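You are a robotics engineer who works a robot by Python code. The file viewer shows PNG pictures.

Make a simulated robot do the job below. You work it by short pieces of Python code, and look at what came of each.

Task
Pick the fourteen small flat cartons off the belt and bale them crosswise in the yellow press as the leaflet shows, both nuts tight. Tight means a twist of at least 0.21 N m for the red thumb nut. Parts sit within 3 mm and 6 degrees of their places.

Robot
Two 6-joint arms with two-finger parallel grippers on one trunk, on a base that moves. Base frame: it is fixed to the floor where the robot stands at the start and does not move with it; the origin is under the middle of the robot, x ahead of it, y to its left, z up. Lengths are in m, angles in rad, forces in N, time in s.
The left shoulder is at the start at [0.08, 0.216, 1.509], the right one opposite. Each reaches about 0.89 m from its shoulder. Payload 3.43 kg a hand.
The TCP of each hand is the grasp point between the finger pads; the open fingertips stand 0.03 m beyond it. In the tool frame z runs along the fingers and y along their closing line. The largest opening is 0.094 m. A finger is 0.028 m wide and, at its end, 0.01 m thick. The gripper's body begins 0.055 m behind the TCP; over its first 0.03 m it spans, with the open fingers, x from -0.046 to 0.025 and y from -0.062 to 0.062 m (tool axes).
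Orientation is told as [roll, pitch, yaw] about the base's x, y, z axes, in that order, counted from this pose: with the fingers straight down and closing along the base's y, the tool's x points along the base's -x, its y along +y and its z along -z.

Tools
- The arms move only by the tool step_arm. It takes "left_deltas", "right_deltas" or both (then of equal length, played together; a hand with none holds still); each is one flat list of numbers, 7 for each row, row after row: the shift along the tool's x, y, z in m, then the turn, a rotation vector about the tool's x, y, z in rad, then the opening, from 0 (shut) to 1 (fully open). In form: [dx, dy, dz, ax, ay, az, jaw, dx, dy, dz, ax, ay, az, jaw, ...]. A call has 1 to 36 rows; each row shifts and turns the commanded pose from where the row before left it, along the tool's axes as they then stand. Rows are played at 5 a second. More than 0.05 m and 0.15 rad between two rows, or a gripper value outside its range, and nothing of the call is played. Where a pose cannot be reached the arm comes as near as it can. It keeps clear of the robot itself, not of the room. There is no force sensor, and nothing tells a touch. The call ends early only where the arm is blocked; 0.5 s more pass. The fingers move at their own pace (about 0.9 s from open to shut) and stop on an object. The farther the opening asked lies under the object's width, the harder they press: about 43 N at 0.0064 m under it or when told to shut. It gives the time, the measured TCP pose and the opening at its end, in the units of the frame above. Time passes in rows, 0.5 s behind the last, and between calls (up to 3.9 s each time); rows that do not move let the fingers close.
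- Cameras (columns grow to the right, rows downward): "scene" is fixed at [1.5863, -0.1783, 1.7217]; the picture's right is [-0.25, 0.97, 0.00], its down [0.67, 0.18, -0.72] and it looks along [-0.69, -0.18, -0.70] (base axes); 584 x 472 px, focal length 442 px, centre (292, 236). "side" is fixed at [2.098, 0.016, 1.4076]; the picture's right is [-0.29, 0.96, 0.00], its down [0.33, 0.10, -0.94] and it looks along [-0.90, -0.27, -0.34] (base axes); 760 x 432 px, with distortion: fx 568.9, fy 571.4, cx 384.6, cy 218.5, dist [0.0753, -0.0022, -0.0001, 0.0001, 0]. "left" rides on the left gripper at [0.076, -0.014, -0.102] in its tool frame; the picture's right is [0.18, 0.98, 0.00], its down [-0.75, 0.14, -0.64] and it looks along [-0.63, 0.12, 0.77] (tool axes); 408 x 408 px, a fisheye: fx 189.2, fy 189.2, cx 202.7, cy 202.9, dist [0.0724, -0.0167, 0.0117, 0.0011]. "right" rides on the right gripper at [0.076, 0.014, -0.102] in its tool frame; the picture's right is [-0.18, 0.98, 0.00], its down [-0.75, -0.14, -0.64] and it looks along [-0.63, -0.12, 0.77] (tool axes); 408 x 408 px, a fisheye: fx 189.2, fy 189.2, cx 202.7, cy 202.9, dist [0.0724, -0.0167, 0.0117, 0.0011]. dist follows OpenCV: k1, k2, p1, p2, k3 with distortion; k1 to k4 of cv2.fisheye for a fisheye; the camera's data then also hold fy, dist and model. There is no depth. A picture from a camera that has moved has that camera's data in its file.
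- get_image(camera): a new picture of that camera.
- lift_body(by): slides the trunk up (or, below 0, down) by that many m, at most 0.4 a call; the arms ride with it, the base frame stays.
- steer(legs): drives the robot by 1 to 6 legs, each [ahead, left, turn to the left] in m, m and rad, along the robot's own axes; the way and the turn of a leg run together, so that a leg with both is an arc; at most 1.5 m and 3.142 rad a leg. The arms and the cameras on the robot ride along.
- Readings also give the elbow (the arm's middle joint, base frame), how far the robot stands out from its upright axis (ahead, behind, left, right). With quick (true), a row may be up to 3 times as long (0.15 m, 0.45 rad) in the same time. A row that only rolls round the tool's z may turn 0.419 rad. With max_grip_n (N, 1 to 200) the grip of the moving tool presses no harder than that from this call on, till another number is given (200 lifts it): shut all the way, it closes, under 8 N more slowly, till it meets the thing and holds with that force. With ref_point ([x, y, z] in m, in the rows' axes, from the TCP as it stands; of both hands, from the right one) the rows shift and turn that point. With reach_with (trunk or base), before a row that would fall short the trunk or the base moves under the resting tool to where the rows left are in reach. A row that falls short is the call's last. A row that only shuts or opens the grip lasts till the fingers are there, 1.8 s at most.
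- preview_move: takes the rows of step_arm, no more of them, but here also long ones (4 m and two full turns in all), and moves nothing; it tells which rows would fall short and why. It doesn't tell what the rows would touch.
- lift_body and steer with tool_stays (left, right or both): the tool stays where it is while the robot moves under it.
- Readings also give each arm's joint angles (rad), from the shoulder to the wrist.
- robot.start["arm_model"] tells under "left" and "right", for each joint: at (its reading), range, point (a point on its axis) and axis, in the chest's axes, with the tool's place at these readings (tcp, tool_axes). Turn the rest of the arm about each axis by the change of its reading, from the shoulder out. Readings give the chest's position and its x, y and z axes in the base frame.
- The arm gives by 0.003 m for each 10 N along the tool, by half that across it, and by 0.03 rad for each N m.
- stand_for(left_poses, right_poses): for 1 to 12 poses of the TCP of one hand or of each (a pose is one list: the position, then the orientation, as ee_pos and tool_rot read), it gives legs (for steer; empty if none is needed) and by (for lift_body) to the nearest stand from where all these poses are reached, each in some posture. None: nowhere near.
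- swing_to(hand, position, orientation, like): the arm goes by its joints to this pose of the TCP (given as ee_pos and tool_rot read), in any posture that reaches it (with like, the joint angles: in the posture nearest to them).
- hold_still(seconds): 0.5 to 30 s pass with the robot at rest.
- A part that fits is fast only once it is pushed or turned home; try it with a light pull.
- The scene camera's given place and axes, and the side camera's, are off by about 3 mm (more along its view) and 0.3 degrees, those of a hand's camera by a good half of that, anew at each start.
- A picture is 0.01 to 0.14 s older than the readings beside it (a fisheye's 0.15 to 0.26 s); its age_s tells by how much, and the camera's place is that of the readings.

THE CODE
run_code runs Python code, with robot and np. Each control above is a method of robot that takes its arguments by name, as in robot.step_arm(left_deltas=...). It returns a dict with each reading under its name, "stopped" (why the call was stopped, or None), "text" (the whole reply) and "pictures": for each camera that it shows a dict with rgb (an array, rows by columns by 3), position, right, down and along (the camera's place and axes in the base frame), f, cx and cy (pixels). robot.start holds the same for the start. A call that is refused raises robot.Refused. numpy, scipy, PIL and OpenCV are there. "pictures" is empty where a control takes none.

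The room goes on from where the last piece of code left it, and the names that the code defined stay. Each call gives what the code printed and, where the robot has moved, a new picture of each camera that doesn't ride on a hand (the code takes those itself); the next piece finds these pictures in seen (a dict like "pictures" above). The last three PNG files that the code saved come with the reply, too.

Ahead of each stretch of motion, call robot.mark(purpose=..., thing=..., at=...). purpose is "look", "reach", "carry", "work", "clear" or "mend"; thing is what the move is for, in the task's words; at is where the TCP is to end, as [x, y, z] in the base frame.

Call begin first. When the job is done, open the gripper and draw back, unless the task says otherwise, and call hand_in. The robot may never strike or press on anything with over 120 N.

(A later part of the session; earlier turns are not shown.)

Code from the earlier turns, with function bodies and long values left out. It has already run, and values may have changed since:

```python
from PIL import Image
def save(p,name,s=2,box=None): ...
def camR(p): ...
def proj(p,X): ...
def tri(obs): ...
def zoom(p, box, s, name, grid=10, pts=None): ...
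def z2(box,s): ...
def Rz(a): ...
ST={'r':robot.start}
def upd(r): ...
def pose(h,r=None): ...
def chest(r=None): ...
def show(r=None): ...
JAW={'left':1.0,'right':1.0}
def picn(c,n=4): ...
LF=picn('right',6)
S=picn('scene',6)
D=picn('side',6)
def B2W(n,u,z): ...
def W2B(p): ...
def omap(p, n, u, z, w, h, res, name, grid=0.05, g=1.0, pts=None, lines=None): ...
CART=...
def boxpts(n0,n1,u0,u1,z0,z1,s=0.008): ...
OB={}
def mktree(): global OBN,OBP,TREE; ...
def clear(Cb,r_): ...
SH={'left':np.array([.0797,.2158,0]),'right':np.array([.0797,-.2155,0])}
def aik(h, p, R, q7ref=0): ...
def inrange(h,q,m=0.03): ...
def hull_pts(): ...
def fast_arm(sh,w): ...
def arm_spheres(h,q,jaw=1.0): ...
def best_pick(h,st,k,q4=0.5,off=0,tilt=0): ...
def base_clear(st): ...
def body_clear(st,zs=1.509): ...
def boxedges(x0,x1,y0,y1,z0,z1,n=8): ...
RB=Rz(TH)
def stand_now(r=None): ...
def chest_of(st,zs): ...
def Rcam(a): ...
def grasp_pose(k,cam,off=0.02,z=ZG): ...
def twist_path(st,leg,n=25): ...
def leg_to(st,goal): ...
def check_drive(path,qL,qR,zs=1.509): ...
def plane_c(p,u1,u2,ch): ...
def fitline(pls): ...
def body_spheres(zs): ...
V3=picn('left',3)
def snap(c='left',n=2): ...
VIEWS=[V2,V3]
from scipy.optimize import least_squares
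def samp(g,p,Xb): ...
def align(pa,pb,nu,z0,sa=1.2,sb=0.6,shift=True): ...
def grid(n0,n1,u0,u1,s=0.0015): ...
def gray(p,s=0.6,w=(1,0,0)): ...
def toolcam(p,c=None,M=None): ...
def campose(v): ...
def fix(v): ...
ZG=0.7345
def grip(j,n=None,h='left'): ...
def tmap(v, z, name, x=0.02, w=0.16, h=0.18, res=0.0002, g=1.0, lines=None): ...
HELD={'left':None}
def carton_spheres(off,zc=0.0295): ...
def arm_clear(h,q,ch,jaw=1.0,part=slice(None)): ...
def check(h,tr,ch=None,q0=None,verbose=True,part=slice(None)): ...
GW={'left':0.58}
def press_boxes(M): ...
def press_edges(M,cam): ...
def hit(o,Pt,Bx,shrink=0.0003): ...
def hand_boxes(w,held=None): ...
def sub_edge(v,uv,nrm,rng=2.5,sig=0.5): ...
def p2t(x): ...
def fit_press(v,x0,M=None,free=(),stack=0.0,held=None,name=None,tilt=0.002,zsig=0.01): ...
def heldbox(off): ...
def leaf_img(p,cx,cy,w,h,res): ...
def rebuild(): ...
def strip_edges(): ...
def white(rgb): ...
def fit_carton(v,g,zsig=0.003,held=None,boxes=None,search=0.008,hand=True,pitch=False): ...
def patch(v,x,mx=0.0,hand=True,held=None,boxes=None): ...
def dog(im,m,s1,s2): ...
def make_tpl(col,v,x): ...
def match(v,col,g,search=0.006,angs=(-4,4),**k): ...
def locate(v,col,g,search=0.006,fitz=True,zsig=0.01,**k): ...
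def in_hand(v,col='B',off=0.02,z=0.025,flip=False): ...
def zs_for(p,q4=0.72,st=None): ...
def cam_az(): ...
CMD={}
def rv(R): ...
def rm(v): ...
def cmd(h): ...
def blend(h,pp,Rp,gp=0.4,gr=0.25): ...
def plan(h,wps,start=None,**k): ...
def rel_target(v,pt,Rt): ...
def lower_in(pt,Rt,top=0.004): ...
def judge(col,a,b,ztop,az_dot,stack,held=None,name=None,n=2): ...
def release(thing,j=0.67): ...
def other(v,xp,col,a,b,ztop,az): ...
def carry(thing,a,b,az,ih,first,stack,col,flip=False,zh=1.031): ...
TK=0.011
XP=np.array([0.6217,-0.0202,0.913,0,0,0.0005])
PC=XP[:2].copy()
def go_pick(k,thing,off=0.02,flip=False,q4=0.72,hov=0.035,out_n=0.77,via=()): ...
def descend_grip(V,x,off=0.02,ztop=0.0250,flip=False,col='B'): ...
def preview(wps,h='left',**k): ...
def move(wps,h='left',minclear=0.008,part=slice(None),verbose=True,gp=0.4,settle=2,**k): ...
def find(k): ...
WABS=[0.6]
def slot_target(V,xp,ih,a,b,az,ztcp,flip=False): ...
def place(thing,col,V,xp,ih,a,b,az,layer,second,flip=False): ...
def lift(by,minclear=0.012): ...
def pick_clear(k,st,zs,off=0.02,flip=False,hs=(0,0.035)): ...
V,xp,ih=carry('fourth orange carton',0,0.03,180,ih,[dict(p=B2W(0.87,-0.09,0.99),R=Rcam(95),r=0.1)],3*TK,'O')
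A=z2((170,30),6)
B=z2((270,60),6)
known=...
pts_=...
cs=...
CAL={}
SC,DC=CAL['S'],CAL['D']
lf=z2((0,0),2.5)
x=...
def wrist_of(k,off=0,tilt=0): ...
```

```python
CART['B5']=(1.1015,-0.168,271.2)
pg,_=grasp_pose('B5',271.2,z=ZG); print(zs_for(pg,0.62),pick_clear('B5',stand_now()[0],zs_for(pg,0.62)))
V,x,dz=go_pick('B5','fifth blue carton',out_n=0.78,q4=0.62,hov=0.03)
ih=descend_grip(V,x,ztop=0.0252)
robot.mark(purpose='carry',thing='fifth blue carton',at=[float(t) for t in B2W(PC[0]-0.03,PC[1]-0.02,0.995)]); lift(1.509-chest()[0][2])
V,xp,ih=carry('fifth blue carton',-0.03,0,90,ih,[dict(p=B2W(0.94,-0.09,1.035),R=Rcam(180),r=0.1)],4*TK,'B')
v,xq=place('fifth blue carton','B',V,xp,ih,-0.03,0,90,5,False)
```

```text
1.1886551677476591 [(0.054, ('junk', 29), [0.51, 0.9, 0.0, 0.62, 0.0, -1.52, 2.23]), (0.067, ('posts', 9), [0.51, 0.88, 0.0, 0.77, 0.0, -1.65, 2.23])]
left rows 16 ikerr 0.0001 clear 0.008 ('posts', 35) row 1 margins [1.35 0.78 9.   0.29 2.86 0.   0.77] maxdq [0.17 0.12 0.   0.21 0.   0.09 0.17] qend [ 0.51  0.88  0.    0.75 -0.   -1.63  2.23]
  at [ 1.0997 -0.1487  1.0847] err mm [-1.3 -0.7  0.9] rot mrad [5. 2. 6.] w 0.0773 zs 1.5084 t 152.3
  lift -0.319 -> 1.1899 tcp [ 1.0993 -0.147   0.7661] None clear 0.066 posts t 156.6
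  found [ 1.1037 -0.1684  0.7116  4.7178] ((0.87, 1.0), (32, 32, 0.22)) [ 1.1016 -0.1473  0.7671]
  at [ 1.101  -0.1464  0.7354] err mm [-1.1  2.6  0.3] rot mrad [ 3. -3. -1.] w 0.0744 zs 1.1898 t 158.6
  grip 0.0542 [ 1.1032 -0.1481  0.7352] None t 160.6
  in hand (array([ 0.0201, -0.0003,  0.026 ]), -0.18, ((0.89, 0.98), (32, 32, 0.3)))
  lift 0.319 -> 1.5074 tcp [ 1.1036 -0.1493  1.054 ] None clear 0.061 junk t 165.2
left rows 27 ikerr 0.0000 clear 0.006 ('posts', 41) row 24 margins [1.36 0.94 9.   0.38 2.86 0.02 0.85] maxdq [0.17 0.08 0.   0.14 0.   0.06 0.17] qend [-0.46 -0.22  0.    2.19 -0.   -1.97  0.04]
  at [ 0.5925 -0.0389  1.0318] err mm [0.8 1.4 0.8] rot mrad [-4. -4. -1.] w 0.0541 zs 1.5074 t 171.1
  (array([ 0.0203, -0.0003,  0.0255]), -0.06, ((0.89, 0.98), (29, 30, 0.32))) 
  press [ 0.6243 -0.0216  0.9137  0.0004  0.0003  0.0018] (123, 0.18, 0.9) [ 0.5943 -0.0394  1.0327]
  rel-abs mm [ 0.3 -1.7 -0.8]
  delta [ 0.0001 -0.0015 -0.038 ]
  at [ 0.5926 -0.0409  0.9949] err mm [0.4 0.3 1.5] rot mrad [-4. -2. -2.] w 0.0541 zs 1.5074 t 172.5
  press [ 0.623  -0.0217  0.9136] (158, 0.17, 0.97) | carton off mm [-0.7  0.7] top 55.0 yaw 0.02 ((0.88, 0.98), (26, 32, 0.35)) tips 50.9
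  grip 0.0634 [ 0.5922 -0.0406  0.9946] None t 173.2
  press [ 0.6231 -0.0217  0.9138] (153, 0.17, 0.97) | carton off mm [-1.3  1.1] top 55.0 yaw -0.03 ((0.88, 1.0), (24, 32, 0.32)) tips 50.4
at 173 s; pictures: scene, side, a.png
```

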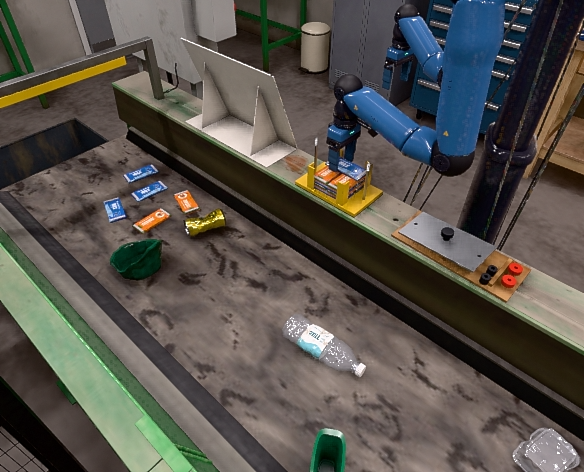

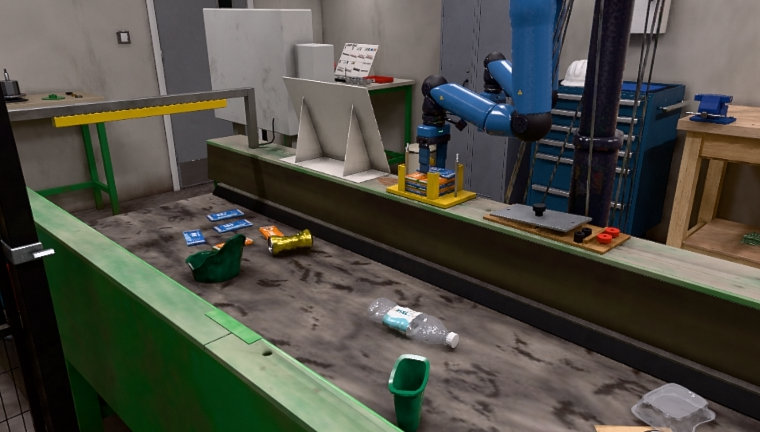

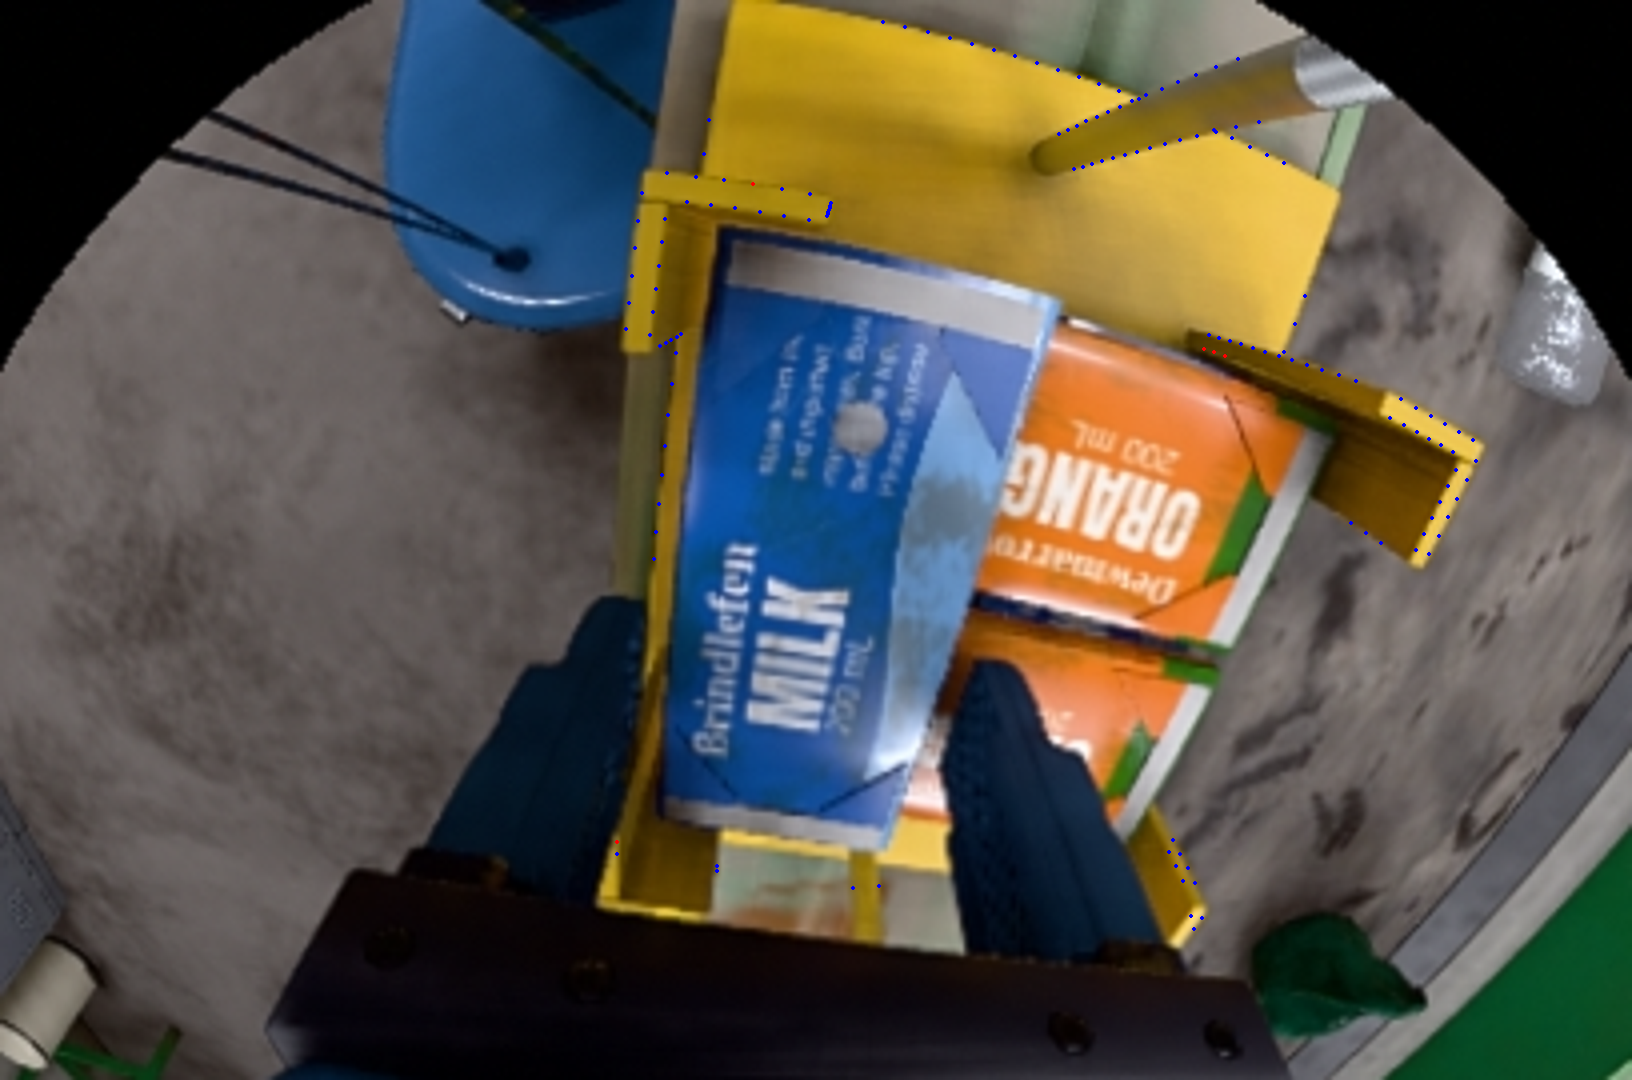

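```python
SF=np.array([0.392,-0.392,np.radians(-76)]); SP=np.array([0.385,0.235,np.radians(-76)])
print(body_clear(SF),body_clear(SP))
def to_here(p,R,st,zs):   # a pose planned at another stand -> the same arm posture at the present stand
    c=chest_of(st,zs); cp,cR=chest(); cR=Rz(np.arctan2(cR[1,0],cR[0,0])); return cp+cR@c[1].T@(p-c[0]),cR@c[1].T@R
for k,off in(('B6',.02),('B7',.025),('B8',.025),('O5',.025)):
    pg,Rg=grasp_pose(k,CART[k][2],off=off,z=ZG)
    for q4 in(0.46,0.55):
        zs=zs_for(pg,q4,SF); print(k,q4,round(zs,3),[(x[0],x[1][0],x[2][3]) for x in pick_clear(k,SF,zs,off=off,hs=(0,.01,.035))])
pg,Rg=grasp_pose('B6',CART['B6'][2],off=.02,z=ZG); zs=zs_for(pg,0.55,SF)
pt,Rt=to_here(pg+[0,0,0.035],Rg,SF,zs); print(W2B(pt))
b=W2B(cmd('left')[0]); wps=[dict(p=B2W(b[0],b[1],1.027),r=0.012),dict(p=B2W(0.76,b[1],1.03),r=0.08),dict(p=pt,R=Rt,j=0.82)]
Q=preview(wps); s,_=stand_now(); leg=leg_to(s,SF); print(leg); check_drive(twist_path(s,leg,40),Q[-1],ST['r']['right_joint angles'])
```

```text
(0.012535235605443073, 'ledge', 207) (0.01907671599824414, 'ledge', 207)
B6 0.46 1.404 [(0.052, 'leaflet', 0.46), (0.043, 'leaflet', 0.59), (0.031, 'leaflet', 0.8)]
B6 0.55 1.397 [(0.042, 'leaflet', 0.55), (0.035, 'leaflet', 0.65), (0.025, 'leaflet', 0.84)]
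B7 0.46 1.491 [(0.044, 'leaflet', 0.46), (0.03, 'leaflet', 0.61), (0.009, 'leaflet', 0.84)]
B7 0.55 1.485 [(0.033, 'leaflet', 0.55), (0.021, 'leaflet', 0.67), (0.004, 'leaflet', 0.88)]
B8 0.46 1.443 [(0.023, 'leaflet', 0.46), (0.013, 'leaflet', 0.6), (-0.0, 'leaflet', 0.82)]
B8 0.55 1.437 [(0.014, 'leaflet', 0.55), (0.006, 'leaflet', 0.66), (-0.005, 'leaflet', 0.86)]
O5 0.46 1.483 [(0.026, 'junk', 0.46), (0.029, 'junk', 0.61), (0.031, 'leaflet', 0.84)]
O5 0.55 1.478 [(0.026, 'junk', 0.55), (0.029, 'junk', 0.67), (0.025, 'leaflet', 0.88)]
[1.0595 0.033  0.8796]
left rows 13 ikerr 0.0000 clear 0.010 ('posts', 32) row 0 margins [1.11 0.93 9.   0.39 2.86 0.04 1.65] maxdq [0.16 0.12 0.   0.24 0.   0.12 0.16] qend [ 0.75  0.47  0.    0.84 -0.   -1.31 -1.35]
  every row is in reach
[0.5757354342011088, -0.1782373048758502, -0.17509055271885066]
   body 0.004 ('ledge', 207) at [ 0.4  -0.13 -1.25]
   left 0.051 ('junk', 35) at [ 0.4  -0.16 -1.26]
   right 0.176 ('cabinet', 14) at [ 0.39 -0.39 -1.33]
at 173 s; pictures: scene, side
```

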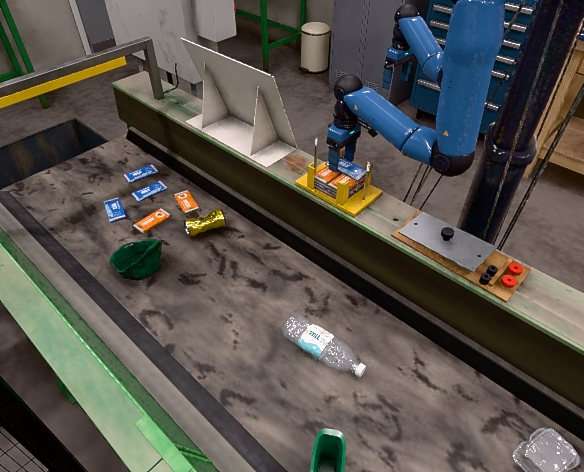

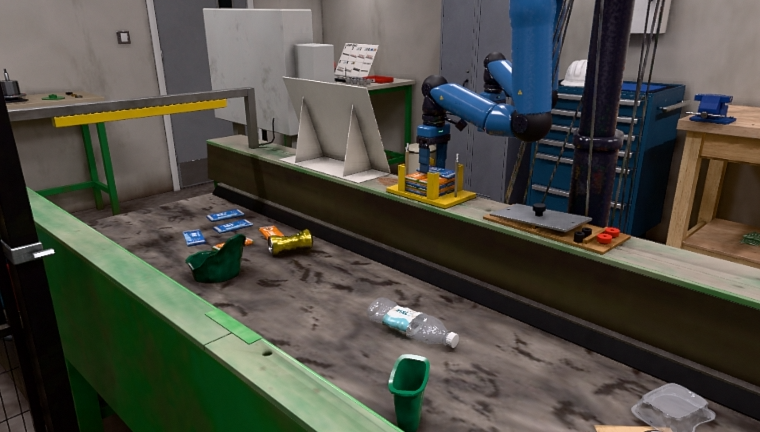

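```python
def drive(goals,minb=0.006,mina=0.015):
    s,zs=stand_now(); legs=[]; path=[]
    for g in goals: legs.append(leg_to(s,g)); path+=twist_path(s,legs[-1],30); s=np.array(g)
    qL,qR=ST['r']['left_joint angles'],ST['r']['right_joint angles']
    cb=min(body_clear(p,zs) for p in path); ca=min(min(arm_clear('left',qL,chest_of(p,zs),max(JAW['left'],GW['left'])),arm_clear('right',qR,chest_of(p,zs))) for p in path)
    assert cb[0]>minb and ca[0]>mina,(cb,ca)
    p,R=cmd('left'); pm,Rm=pose('left'); r=upd(robot.steer(legs=legs)); pn,Rn=pose('left'); dR=Rz(rv(Rn@Rm.T)[2]); CMD['left']=(pn+dR@(p-pm),dR@R); CMD.pop('right',None)
    s2,_=stand_now(); print('  drive',np.round(legs,3).tolist(),'->',s2[:2],round(np.degrees(s2[2]),2),'clear %.3f %.3f'%(cb[0],ca[0]),r['stopped'],[l for l in r['text'].split('\n') if 'short' in l or 'bump' in l],'t',r['time_s'])
    return r
SF1=np.array([0.387,-0.385,np.radians(-76)])
zs=zs_for(pg,0.55,SF1); pt,Rt=to_here(pg+[0,0,0.035],Rg,SF1,zs); wps[-1]=dict(p=pt,R=Rt,j=0.82)
robot.mark(purpose='reach',thing='sixth blue carton',at=[float(x) for x in pg])
move(wps,minclear=0.004,settle=0)
drive([(0.379,0.06,np.radians(-76)),SF1]); upd(robot.hold_still(seconds=0.5)); show()
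V,x=find('B6'); save(V,'a.png',2.5)
```

```text
left rows 13 ikerr 0.0001 clear 0.010 ('posts', 32) row 0 margins [1.12 0.93 9.   0.39 2.86 0.04 1.66] maxdq [0.16 0.12 0.   0.25 0.   0.12 0.16] qend [ 0.75  0.49  0.    0.83 -0.   -1.33 -1.35]
  at [1.0661 0.0255 0.8879] err mm [ 0.5 -1.5 -0.6] rot mrad [ 3.  2. -0.] w 0.0774 zs 1.5074 t 176.3
  drive [[0.143, -0.044, -0.175], [0.434, -0.1, 0.0]] -> [ 0.3862 -0.3879] -76.02 clear 0.017 0.059 None [] t 182.1
t 182.6 stopped None base [0.156, -0.5252, -1.816] chest [0.1584, -0.5263, 1.5073]
  left [0.5909, -1.0953, 0.888] [-0.002, 0.001, -2.414] w 0.0774 q [0.749, 0.494, 0.0, 0.833, -0.002, -1.328, -1.347]
  right [-0.3204, -0.6638, 1.0201] [0.0, -0.005, -2.319] w 0.0942 q [0.899, -0.202, 0.0, 2.14, 0.0, -1.932, -0.394]
  found [ 1.0441 -0.67    0.7102  1.2136] ((0.9, 1.0), (29, 31, 0.22)) [ 1.0379 -0.6892  0.8884]
at 183 s; pictures: scene, side, a.png
```

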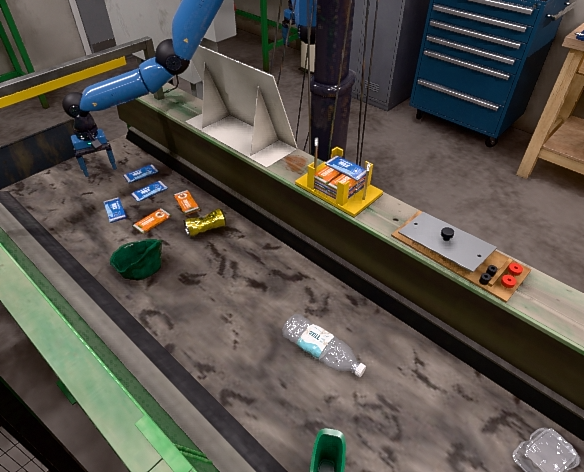

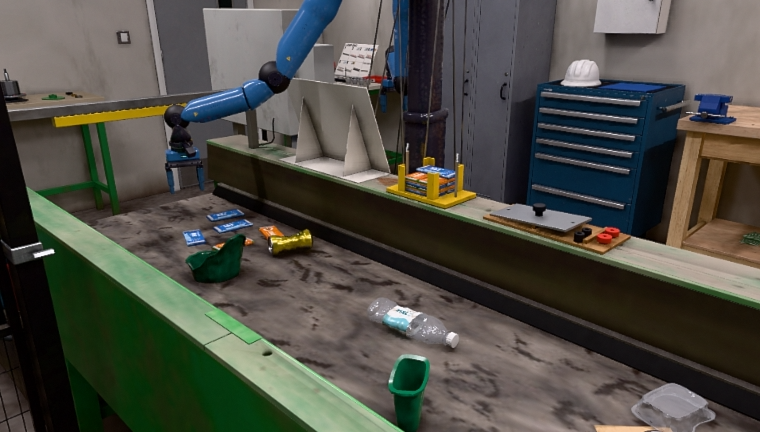

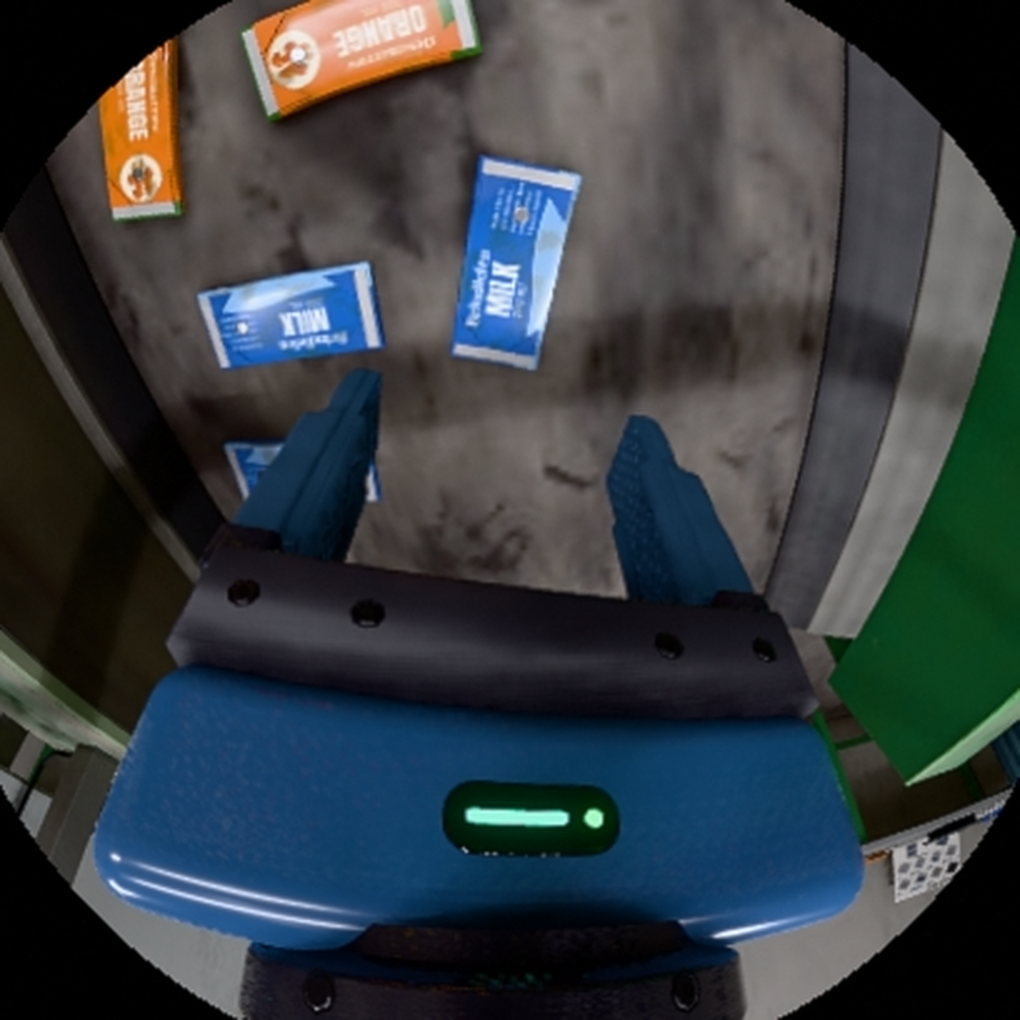

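```python
for k in('B7','O5','O6'):
    xx,q=locate(V,k[0],[*CART[k][:2],0.7102,np.radians(CART[k][2])],fitz=False); print(k,xx[:2],np.degrees(xx[3]),q,np.array(CART[k]))
def straight_pick(V,x,off,q4,ztop=0.0254,col='B'):
    a=x[3]; d=np.array([np.cos(a),np.sin(a),0]); xz=x[:3].copy(); xz[2]=0.5*(x[2]+0.7105)
    pt,Rt=rel_target(V,RB@(xz-off*d+[0,0,ztop]),Rcam(np.degrees(a))); zs=zs_for(pt,q4); dz=chest()[0][2]-zs; print('  dz',dz)
    return pt,Rt,dz
pt,Rt,dz=straight_pick(V,x,0.02,0.5)
move([dict(p=pt+[0,0,dz],R=Rt,j=0.78,v=0.45)],settle=0); show()
lift(-dz); upd(robot.hold_still(seconds=0.5)); show(); v=snap(); print(in_hand(v))
zoom(picn('side',3),(150,0,400,250),5,'a.png',10); zoom(picn('scene',3),(70,0,300,230),5,'b.png',10)
```

```text
B7 [ 0.9011 -0.6698] 173.05385614846654 ((0.82, 1.0), None) [  0.9011  -0.6674 173.0808]
O5 [ 0.9893 -0.5246] 182.02152561450092 ((0.74, 0.78), None) [  0.989   -0.5219 181.8511]
O6 [ 0.8478 -0.5186] -107.13167550542192 ((0.88, 0.69), None) [   0.8472   -0.5163 -106.8129]
  dz 0.10844351170521271
left rows 4 ikerr 0.0001 clear 0.078 ('leaflet', 11) row 0 margins [1.12 1.57 9.   0.46 2.86 0.7  1.65] maxdq [0.   0.04 0.   0.13 0.   0.09 0.  ] qend [ 0.75  0.6   0.    0.5  -0.   -1.1  -1.35]
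  at [ 1.0359 -0.6883  0.8437] err mm [ 1.4 -0.2 -1.5] rot mrad [2. 2. 2.] w 0.0731 zs 1.5073 t 184.0
t 184.0 stopped None base [0.156, -0.5251, -1.816] chest [0.1583, -0.526, 1.5073]
  left [0.5915, -1.094, 0.8437] [-0.003, 0.001, -2.414] w 0.0731 q [0.749, 0.637, 0.0, 0.417, -0.002, -1.058, -1.347]
  right [-0.3205, -0.6636, 1.0201] [0.0, -0.005, -2.319] w 0.0942 q [0.899, -0.202, 0.0, 2.14, 0.0, -1.932, -0.394]
  lift -0.108 -> 1.4003 tcp [ 1.0343 -0.6899  0.7366] None clear 0.051 leaflet t 185.8
t 186.3 stopped None base [0.156, -0.5251, -1.816] chest [0.1592, -0.525, 1.4002]
  left [0.5893, -1.0948, 0.7361] [-0.003, 0.001, -2.414] w 0.0731 q [0.749, 0.632, 0.0, 0.429, -0.002, -1.063, -1.347]
  right [-0.3203, -0.6641, 0.9117] [0.0, -0.005, -2.319] w 0.0942 q [0.901, -0.202, 0.0, 2.14, 0.0, -1.932, -0.396]
(array([0.0194, 0.0007, 0.0258]), -0.08, ((0.92, 1.0), (32, 32, 0.34)))
at 186 s; pictures: scene, side, a.png, b.png
```

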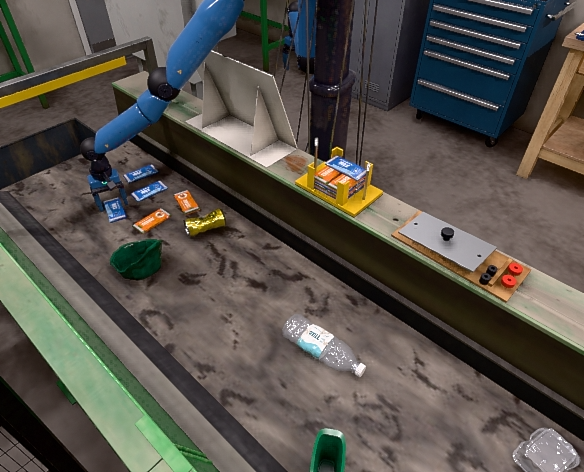

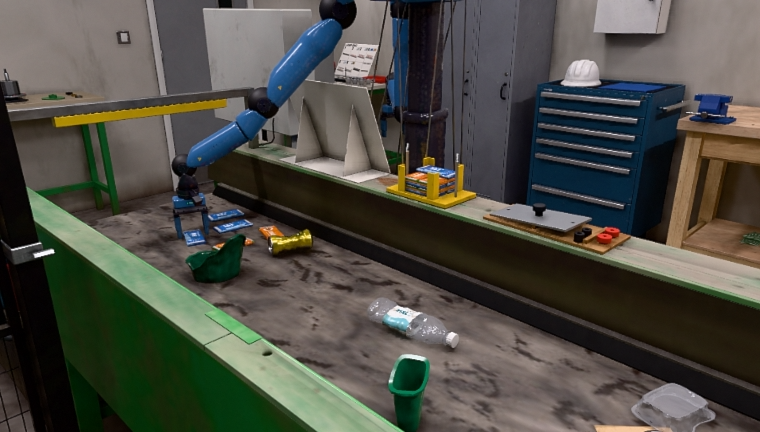

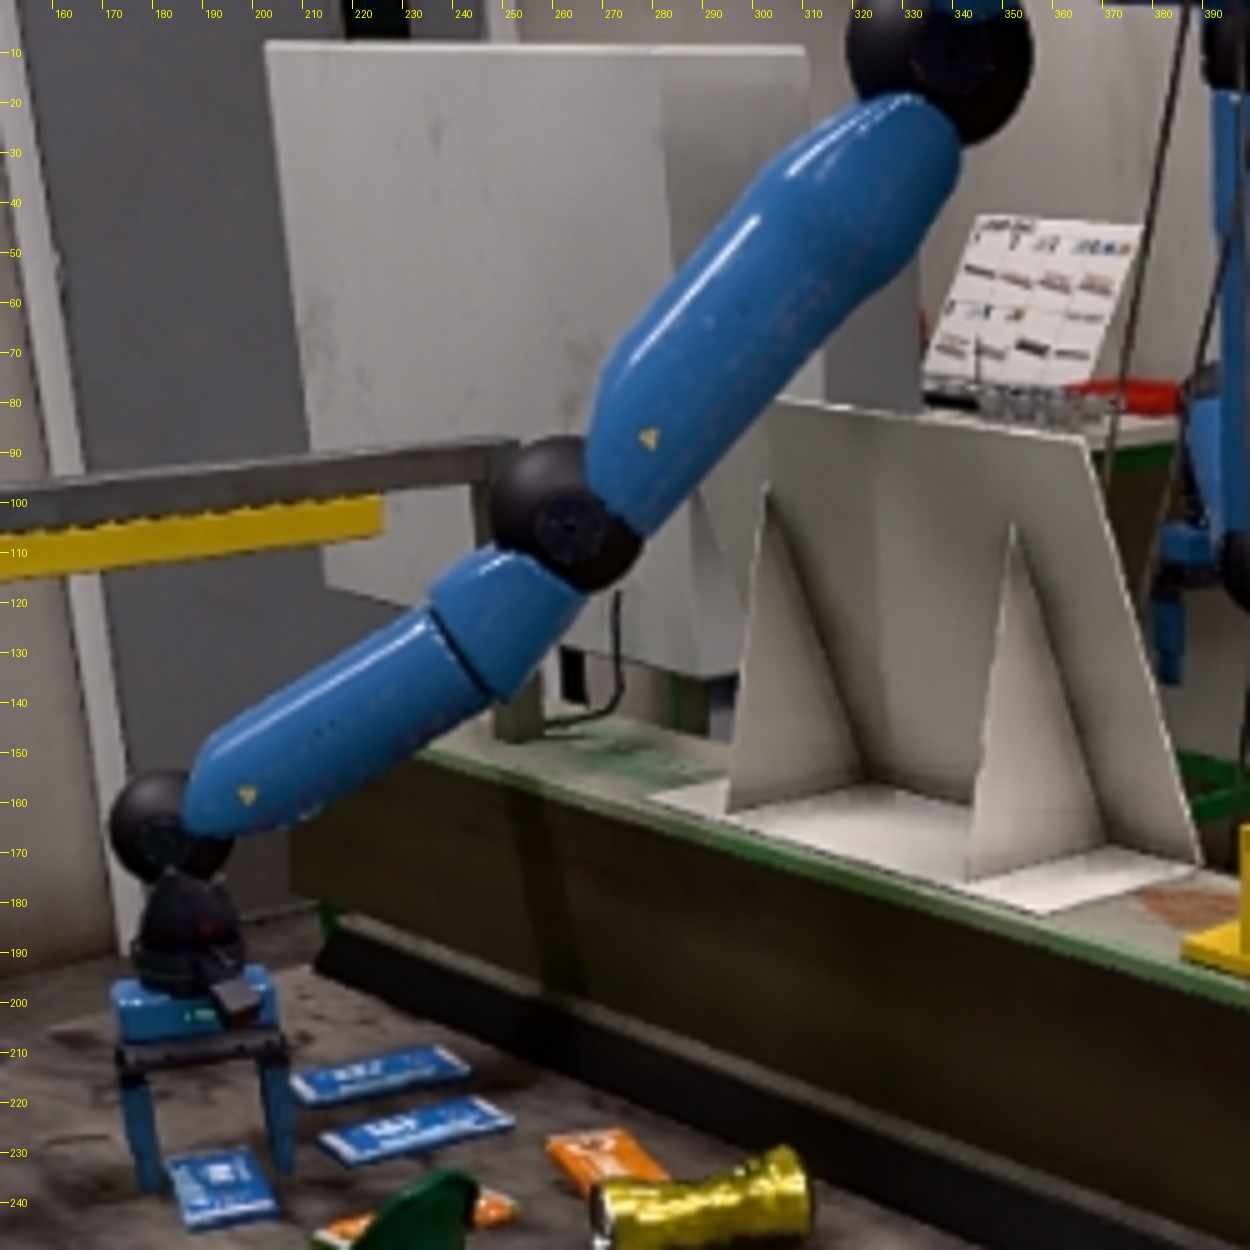

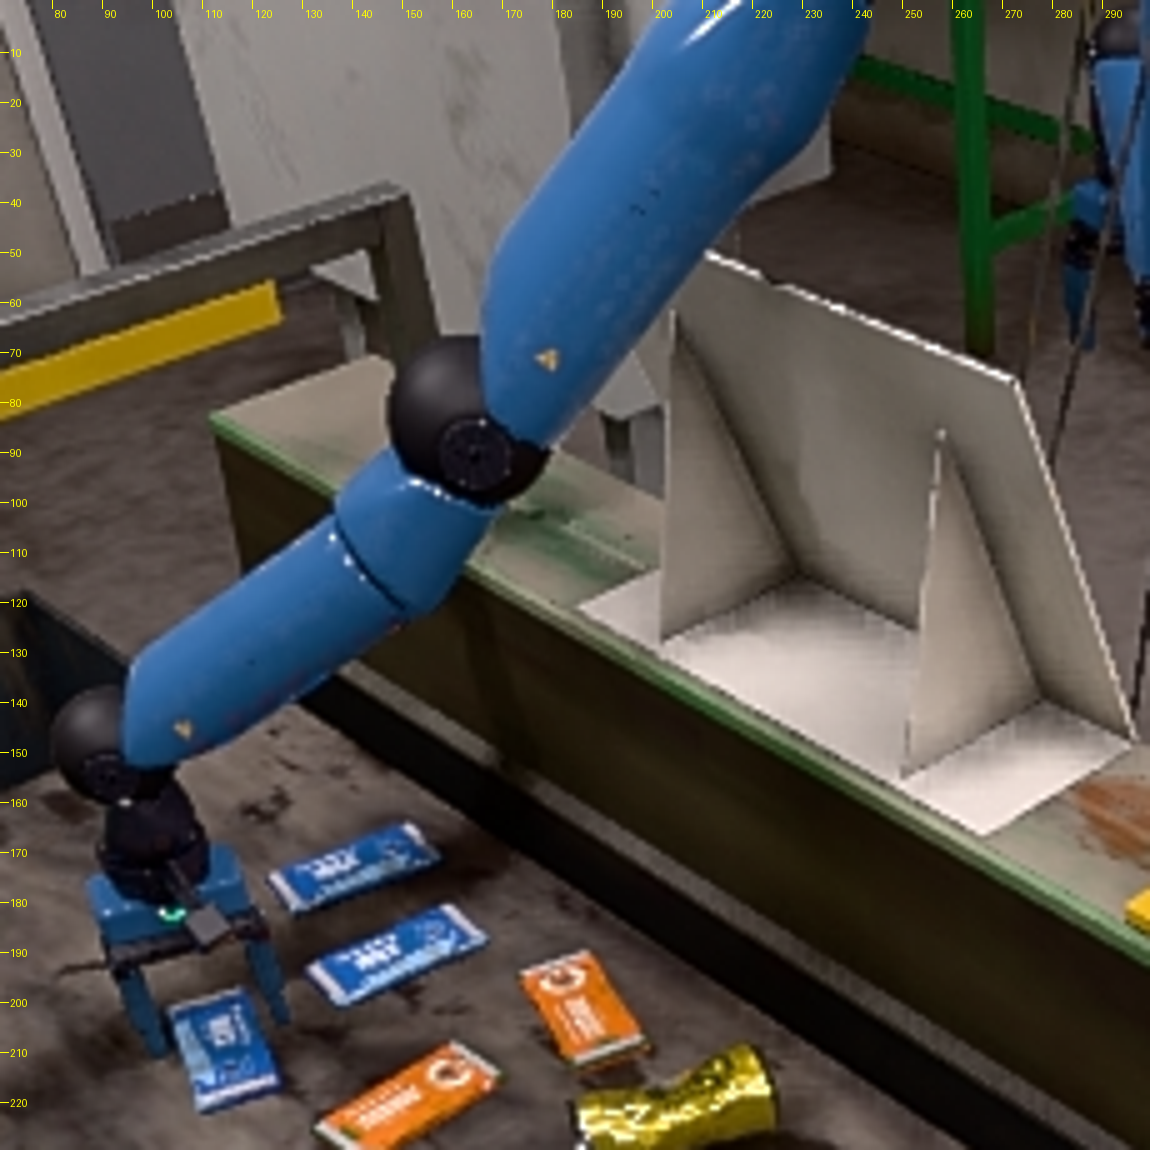

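```python
for k in('B7','B8','O5','O6'): n,u,a=CART[k]; CART[k]=(n+0.0002,u-0.0025,a)
def close_on(col,off,flip=False):
    grip(0,15); w=ST['r']['left_gripper_width']; assert 0.05<w<0.058,w
    GW['left']=0.58; HELD['left']=carton_spheres(off); v=snap(); ih=in_hand(v,col,off,flip=flip); print('  in hand',ih); assert ih[2][0][0]>0.65 and ih[0][2]<0.0278; return ih
ih=close_on('B',0.02)
robot.mark(purpose='carry',thing='sixth blue carton',at=[float(t) for t in B2W(PC[0]+0.03,PC[1]-0.02,1.0)]); lift(1.509-chest()[0][2])
p,R=cmd('left'); move([dict(p=p+[0,0,0.17],R=Rcam(90))],settle=0,minclear=0.02)
drive([SP])
V,xp,ih=carry('sixth blue carton',0.03,0,90,ih,[],4*TK,'B')
```

```text
grip 0.0544 [ 1.0346 -0.6894  0.7344] None t 188.4
  in hand (array([ 0.0193, -0.0002,  0.0261]), -0.35, ((0.92, 0.98), (30, 32, 0.28)))
  lift 0.109 -> 1.5071 tcp [ 1.0347 -0.6897  0.8446] None clear 0.058 leaflet t 190.4
left rows 5 ikerr 0.0001 clear 0.058 ('leaflet', 11) row 3 margins [1.12 1.57 9.   0.67 2.86 0.23 1.7 ] maxdq [0.   0.1  0.   0.27 0.   0.19 0.09] qend [ 0.75  0.42  0.    1.35 -0.   -1.77 -0.99]
  at [ 1.0341 -0.6888  1.0143] err mm [-0.6  0.3 -0.6] rot mrad [-4. -2. -1.] w 0.0543 zs 1.5072 t 192.0
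  drive [[-0.606, 0.149, 0.0]] -> [0.3813 0.2309] -75.56 clear 0.017 0.058 None [] t 195.7
left rows 10 ikerr 0.0000 clear 0.008 ('posts', 57) row 7 margins [1.14 0.9  9.   0.34 2.86 0.03 2.03] maxdq [0.15 0.1  0.   0.16 0.   0.06 0.15] qend [-0.09 -0.26  0.    2.22  0.   -1.97 -0.17]
  at [ 0.6533 -0.0371  1.0318] err mm [1.6 2.4 0.8] rot mrad [ 2.  2. -2.] w 0.0543 zs 1.5061 t 198.3
  (array([ 0.0193, -0.0002,  0.0259]), -0.35, ((0.88, 0.98), (32, 31, 0.34))) 
  press [ 0.6243 -0.0212  0.913   0.0001  0.0002 -0.0039] (135, 0.16, 0.88) [ 0.6541 -0.0359  1.0318]
at 198 s; pictures: scene, side, a.png
```

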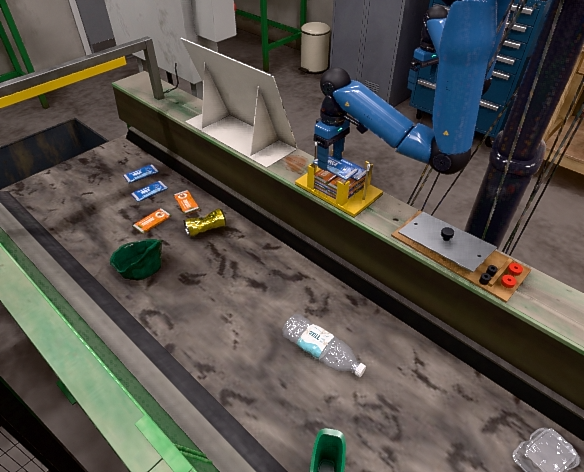

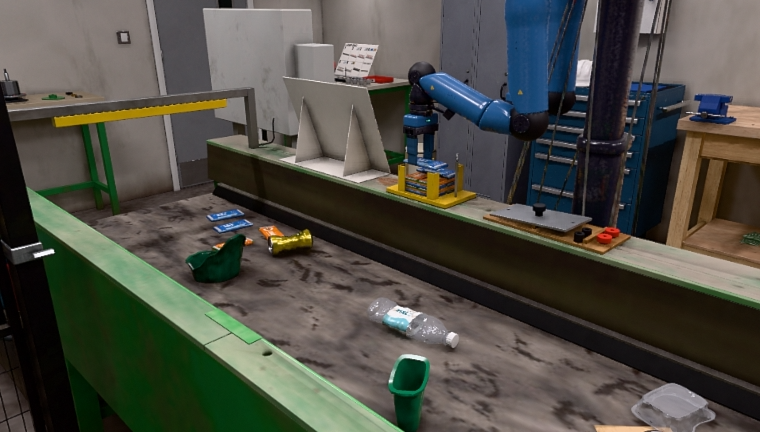

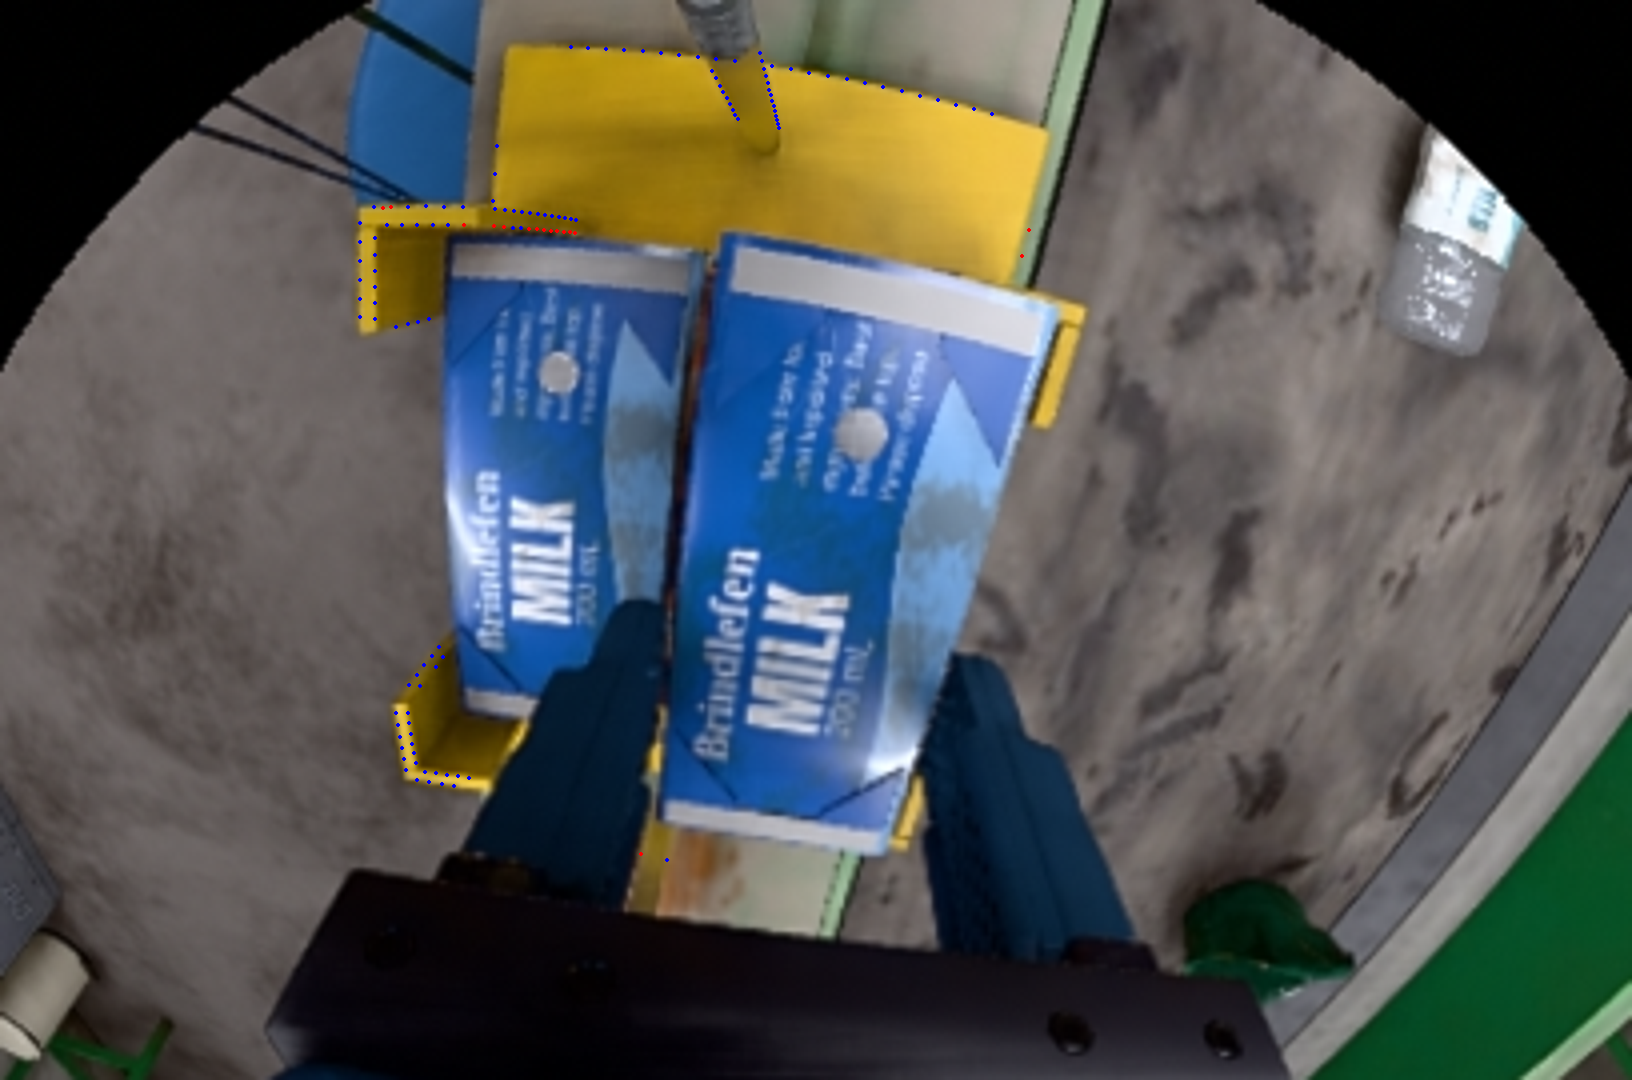

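```python
WABS[0]=0.3
v,xq=place('sixth blue carton','B',V,xp,ih,0.03,0,90,5,True)
for k in('O5','O6'):
  for u in np.arange(-.04,.1,.02):
    st=np.array([0.383,u,np.radians(-76)]); pg,Rg=grasp_pose(k,CART[k][2],z=ZG)
    try: zs=zs_for(pg,0.55,st); print(k,round(u,2),round(zs,3),[(x[0],x[1][0],x[2][3]) for x in pick_clear(k,st,zs,hs=(0,.035,.08))])
    except Exception as e: pass
```

```text
rel-abs mm [ 0.8 -3.7 -0.5]
  delta [ 0.0002 -0.0035 -0.0304]
  at [ 0.6526 -0.04    1.0014] err mm [0.1 2.  0.4] rot mrad [1. 1. 0.] w 0.0543 zs 1.5061 t 199.5
  press [ 0.6237 -0.0217  0.9152] (114, 0.26, 0.84) | carton off mm [0.8 1. ] top 59.5 yaw 0.12 ((0.87, 0.98), (29, 30, 0.29)) tips 55.0
  at [ 0.6518 -0.041   1.0039] err mm [ 0.   1.5 -0.2] rot mrad [3. 1. 0.] w 0.0543 zs 1.5061 t 200.4
  press [ 0.624  -0.0202  0.9131] (144, 0.2, 0.92) | carton off mm [-1.4 -0.3] top 65.5 yaw 0.11 ((0.87, 0.98), (30, 30, 0.28)) tips 61.0
  grip 0.0634 [ 0.6519 -0.0411  1.0036] None t 201.2
  press [ 0.6241 -0.02    0.9129] (155, 0.2, 0.94) | carton off mm [-1.6 -0.7] top 55.0 yaw 0.08 ((0.86, 1.0), (31, 28, 0.3)) tips 60.9
  neighbour off mm [-1.4  0.9] top 55.0 yaw 0.01 ((0.82, 0.75), (6, 31, 0.31))
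O5 -0.04 1.234 [(0.031, 'junk', 0.55), (0.039, 'junk', 0.75), (0.039, 'junk', 0.91)]
O5 -0.02 1.2 [(0.031, 'junk', 0.55), (0.039, 'junk', 0.73), (0.039, 'junk', 0.87)]
O5 0.0 1.16 [(0.023, 'rods', 0.55), (0.021, 'rods', 0.7), (0.022, 'rods', 0.82)]
O5 0.02 1.107 [(0.005, 'rods', 0.55), (0.005, 'rods', 0.67), (0.006, 'rods', 0.76)]
O5 0.04 1.023 [(-0.043, 'posts', 0.55), (-0.044, 'posts', 0.61), (-0.044, 'posts', 0.63)]
code43:6: RuntimeWarning: invalid value encountered in sqrt
  return min(1.509,b[2]+0.205+np.sqrt(dd*dd-r*r))
O6 -0.04 1.396 [(0.014, 'leaflet', 0.55), (0.023, 'leaflet', 0.84), (0.03, 'leaflet', 1.07)]
O6 -0.02 1.376 [(0.025, 'leaflet', 0.55), (0.034, 'leaflet', 0.83), (0.041, 'leaflet', 1.05)]
O6 0.0 1.354 [(0.036, 'leaflet', 0.55), (0.045, 'leaflet', 0.82), (0.051, 'leaflet', 1.03)]
O6 0.02 1.33 [(0.047, 'leaflet', 0.55), (0.054, 'junk', 0.8), (0.058, 'leaflet', 1.01)]
O6 0.04 1.303 [(0.05, 'junk', 0.55), (0.054, 'junk', 0.79), (0.05, 'rods', 0.98)]
O6 0.06 1.273 [(0.05, 'junk', 0.55), (0.043, 'rods', 0.77), (0.039, 'rods', 0.95)]
O6 0.08 1.238 [(0.04, 'rods', 0.55), (0.032, 'rods', 0.75), (0.03, 'rods', 0.91)]
O6 0.1 1.198 [(0.025, 'rods', 0.55), (0.021, 'rods', 0.73), (0.021, 'rods', 0.87)]
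at 201 s; pictures: scene, side, a.png
```

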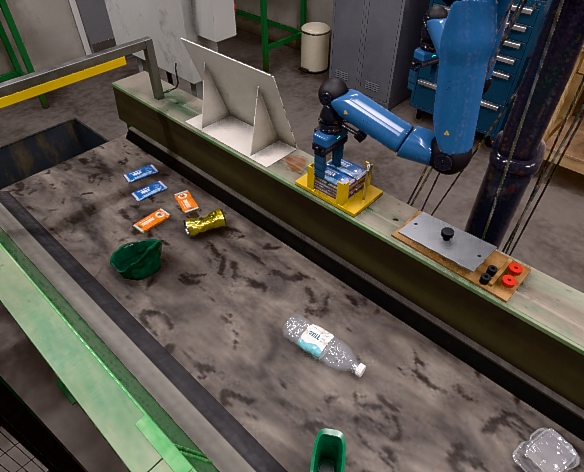

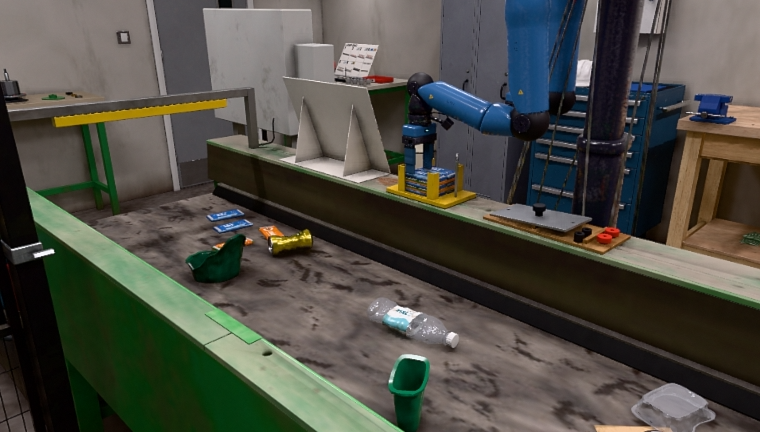

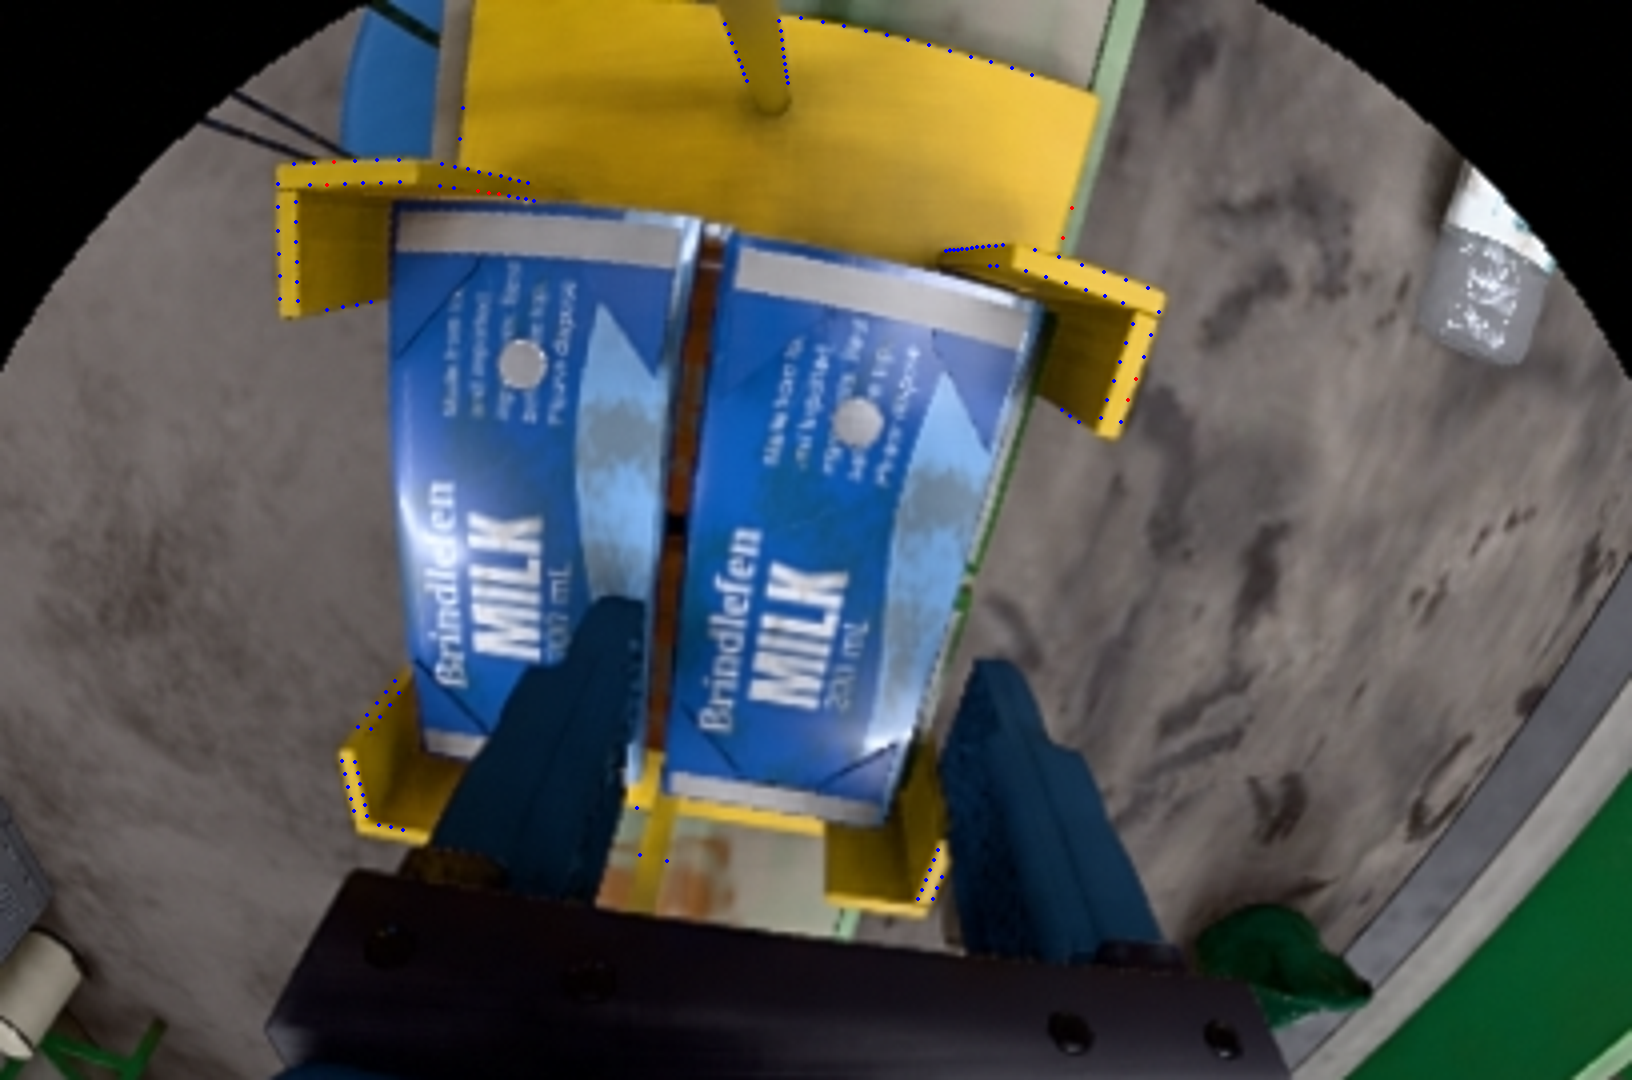

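View /tmp

```text
4.0K	/tmp
```

```python
import inspect
for c in('scene','side'):
    p=picn(c,3); Image.fromarray(p['rgb']).resize((p['rgb'].shape[1]*2,p['rgb'].shape[0]*2),Image.BICUBIC).save(c+'.png')
print(stand_now(), ST['r']['left_joint angles'], ST['r']['right_joint angles'])
print(list(OB.keys()))
for k in ('O5','O6','B7','B8'): print(k,CART[k])
```

```text
(array([ 0.3814,  0.2346, -1.3186]), np.float64(1.5061)) [-0.091, -0.262, 0.0, 2.14, 0.002, -1.88, -0.154] [0.901, -0.202, 0.0, 2.143, 0.0, -1.934, -0.396]
['ledge', 'leaflet', 'rods', 'posts', 'tray', 'cabinet', 'gantry', 'legs', 'junk']
O5 (0.9892355969339661, -0.5243687475587436, 181.85110876451952)
O6 (0.8474367291427561, -0.5187917381096668, -106.81292978681792)
B7 (0.9013469053957603, -0.6699274809626357, 173.08082050905352)
B8 (0.8616791783063898, -0.785146842556774, 168.9965369954854)
at 201 s; pictures: scene.png, side.png
```

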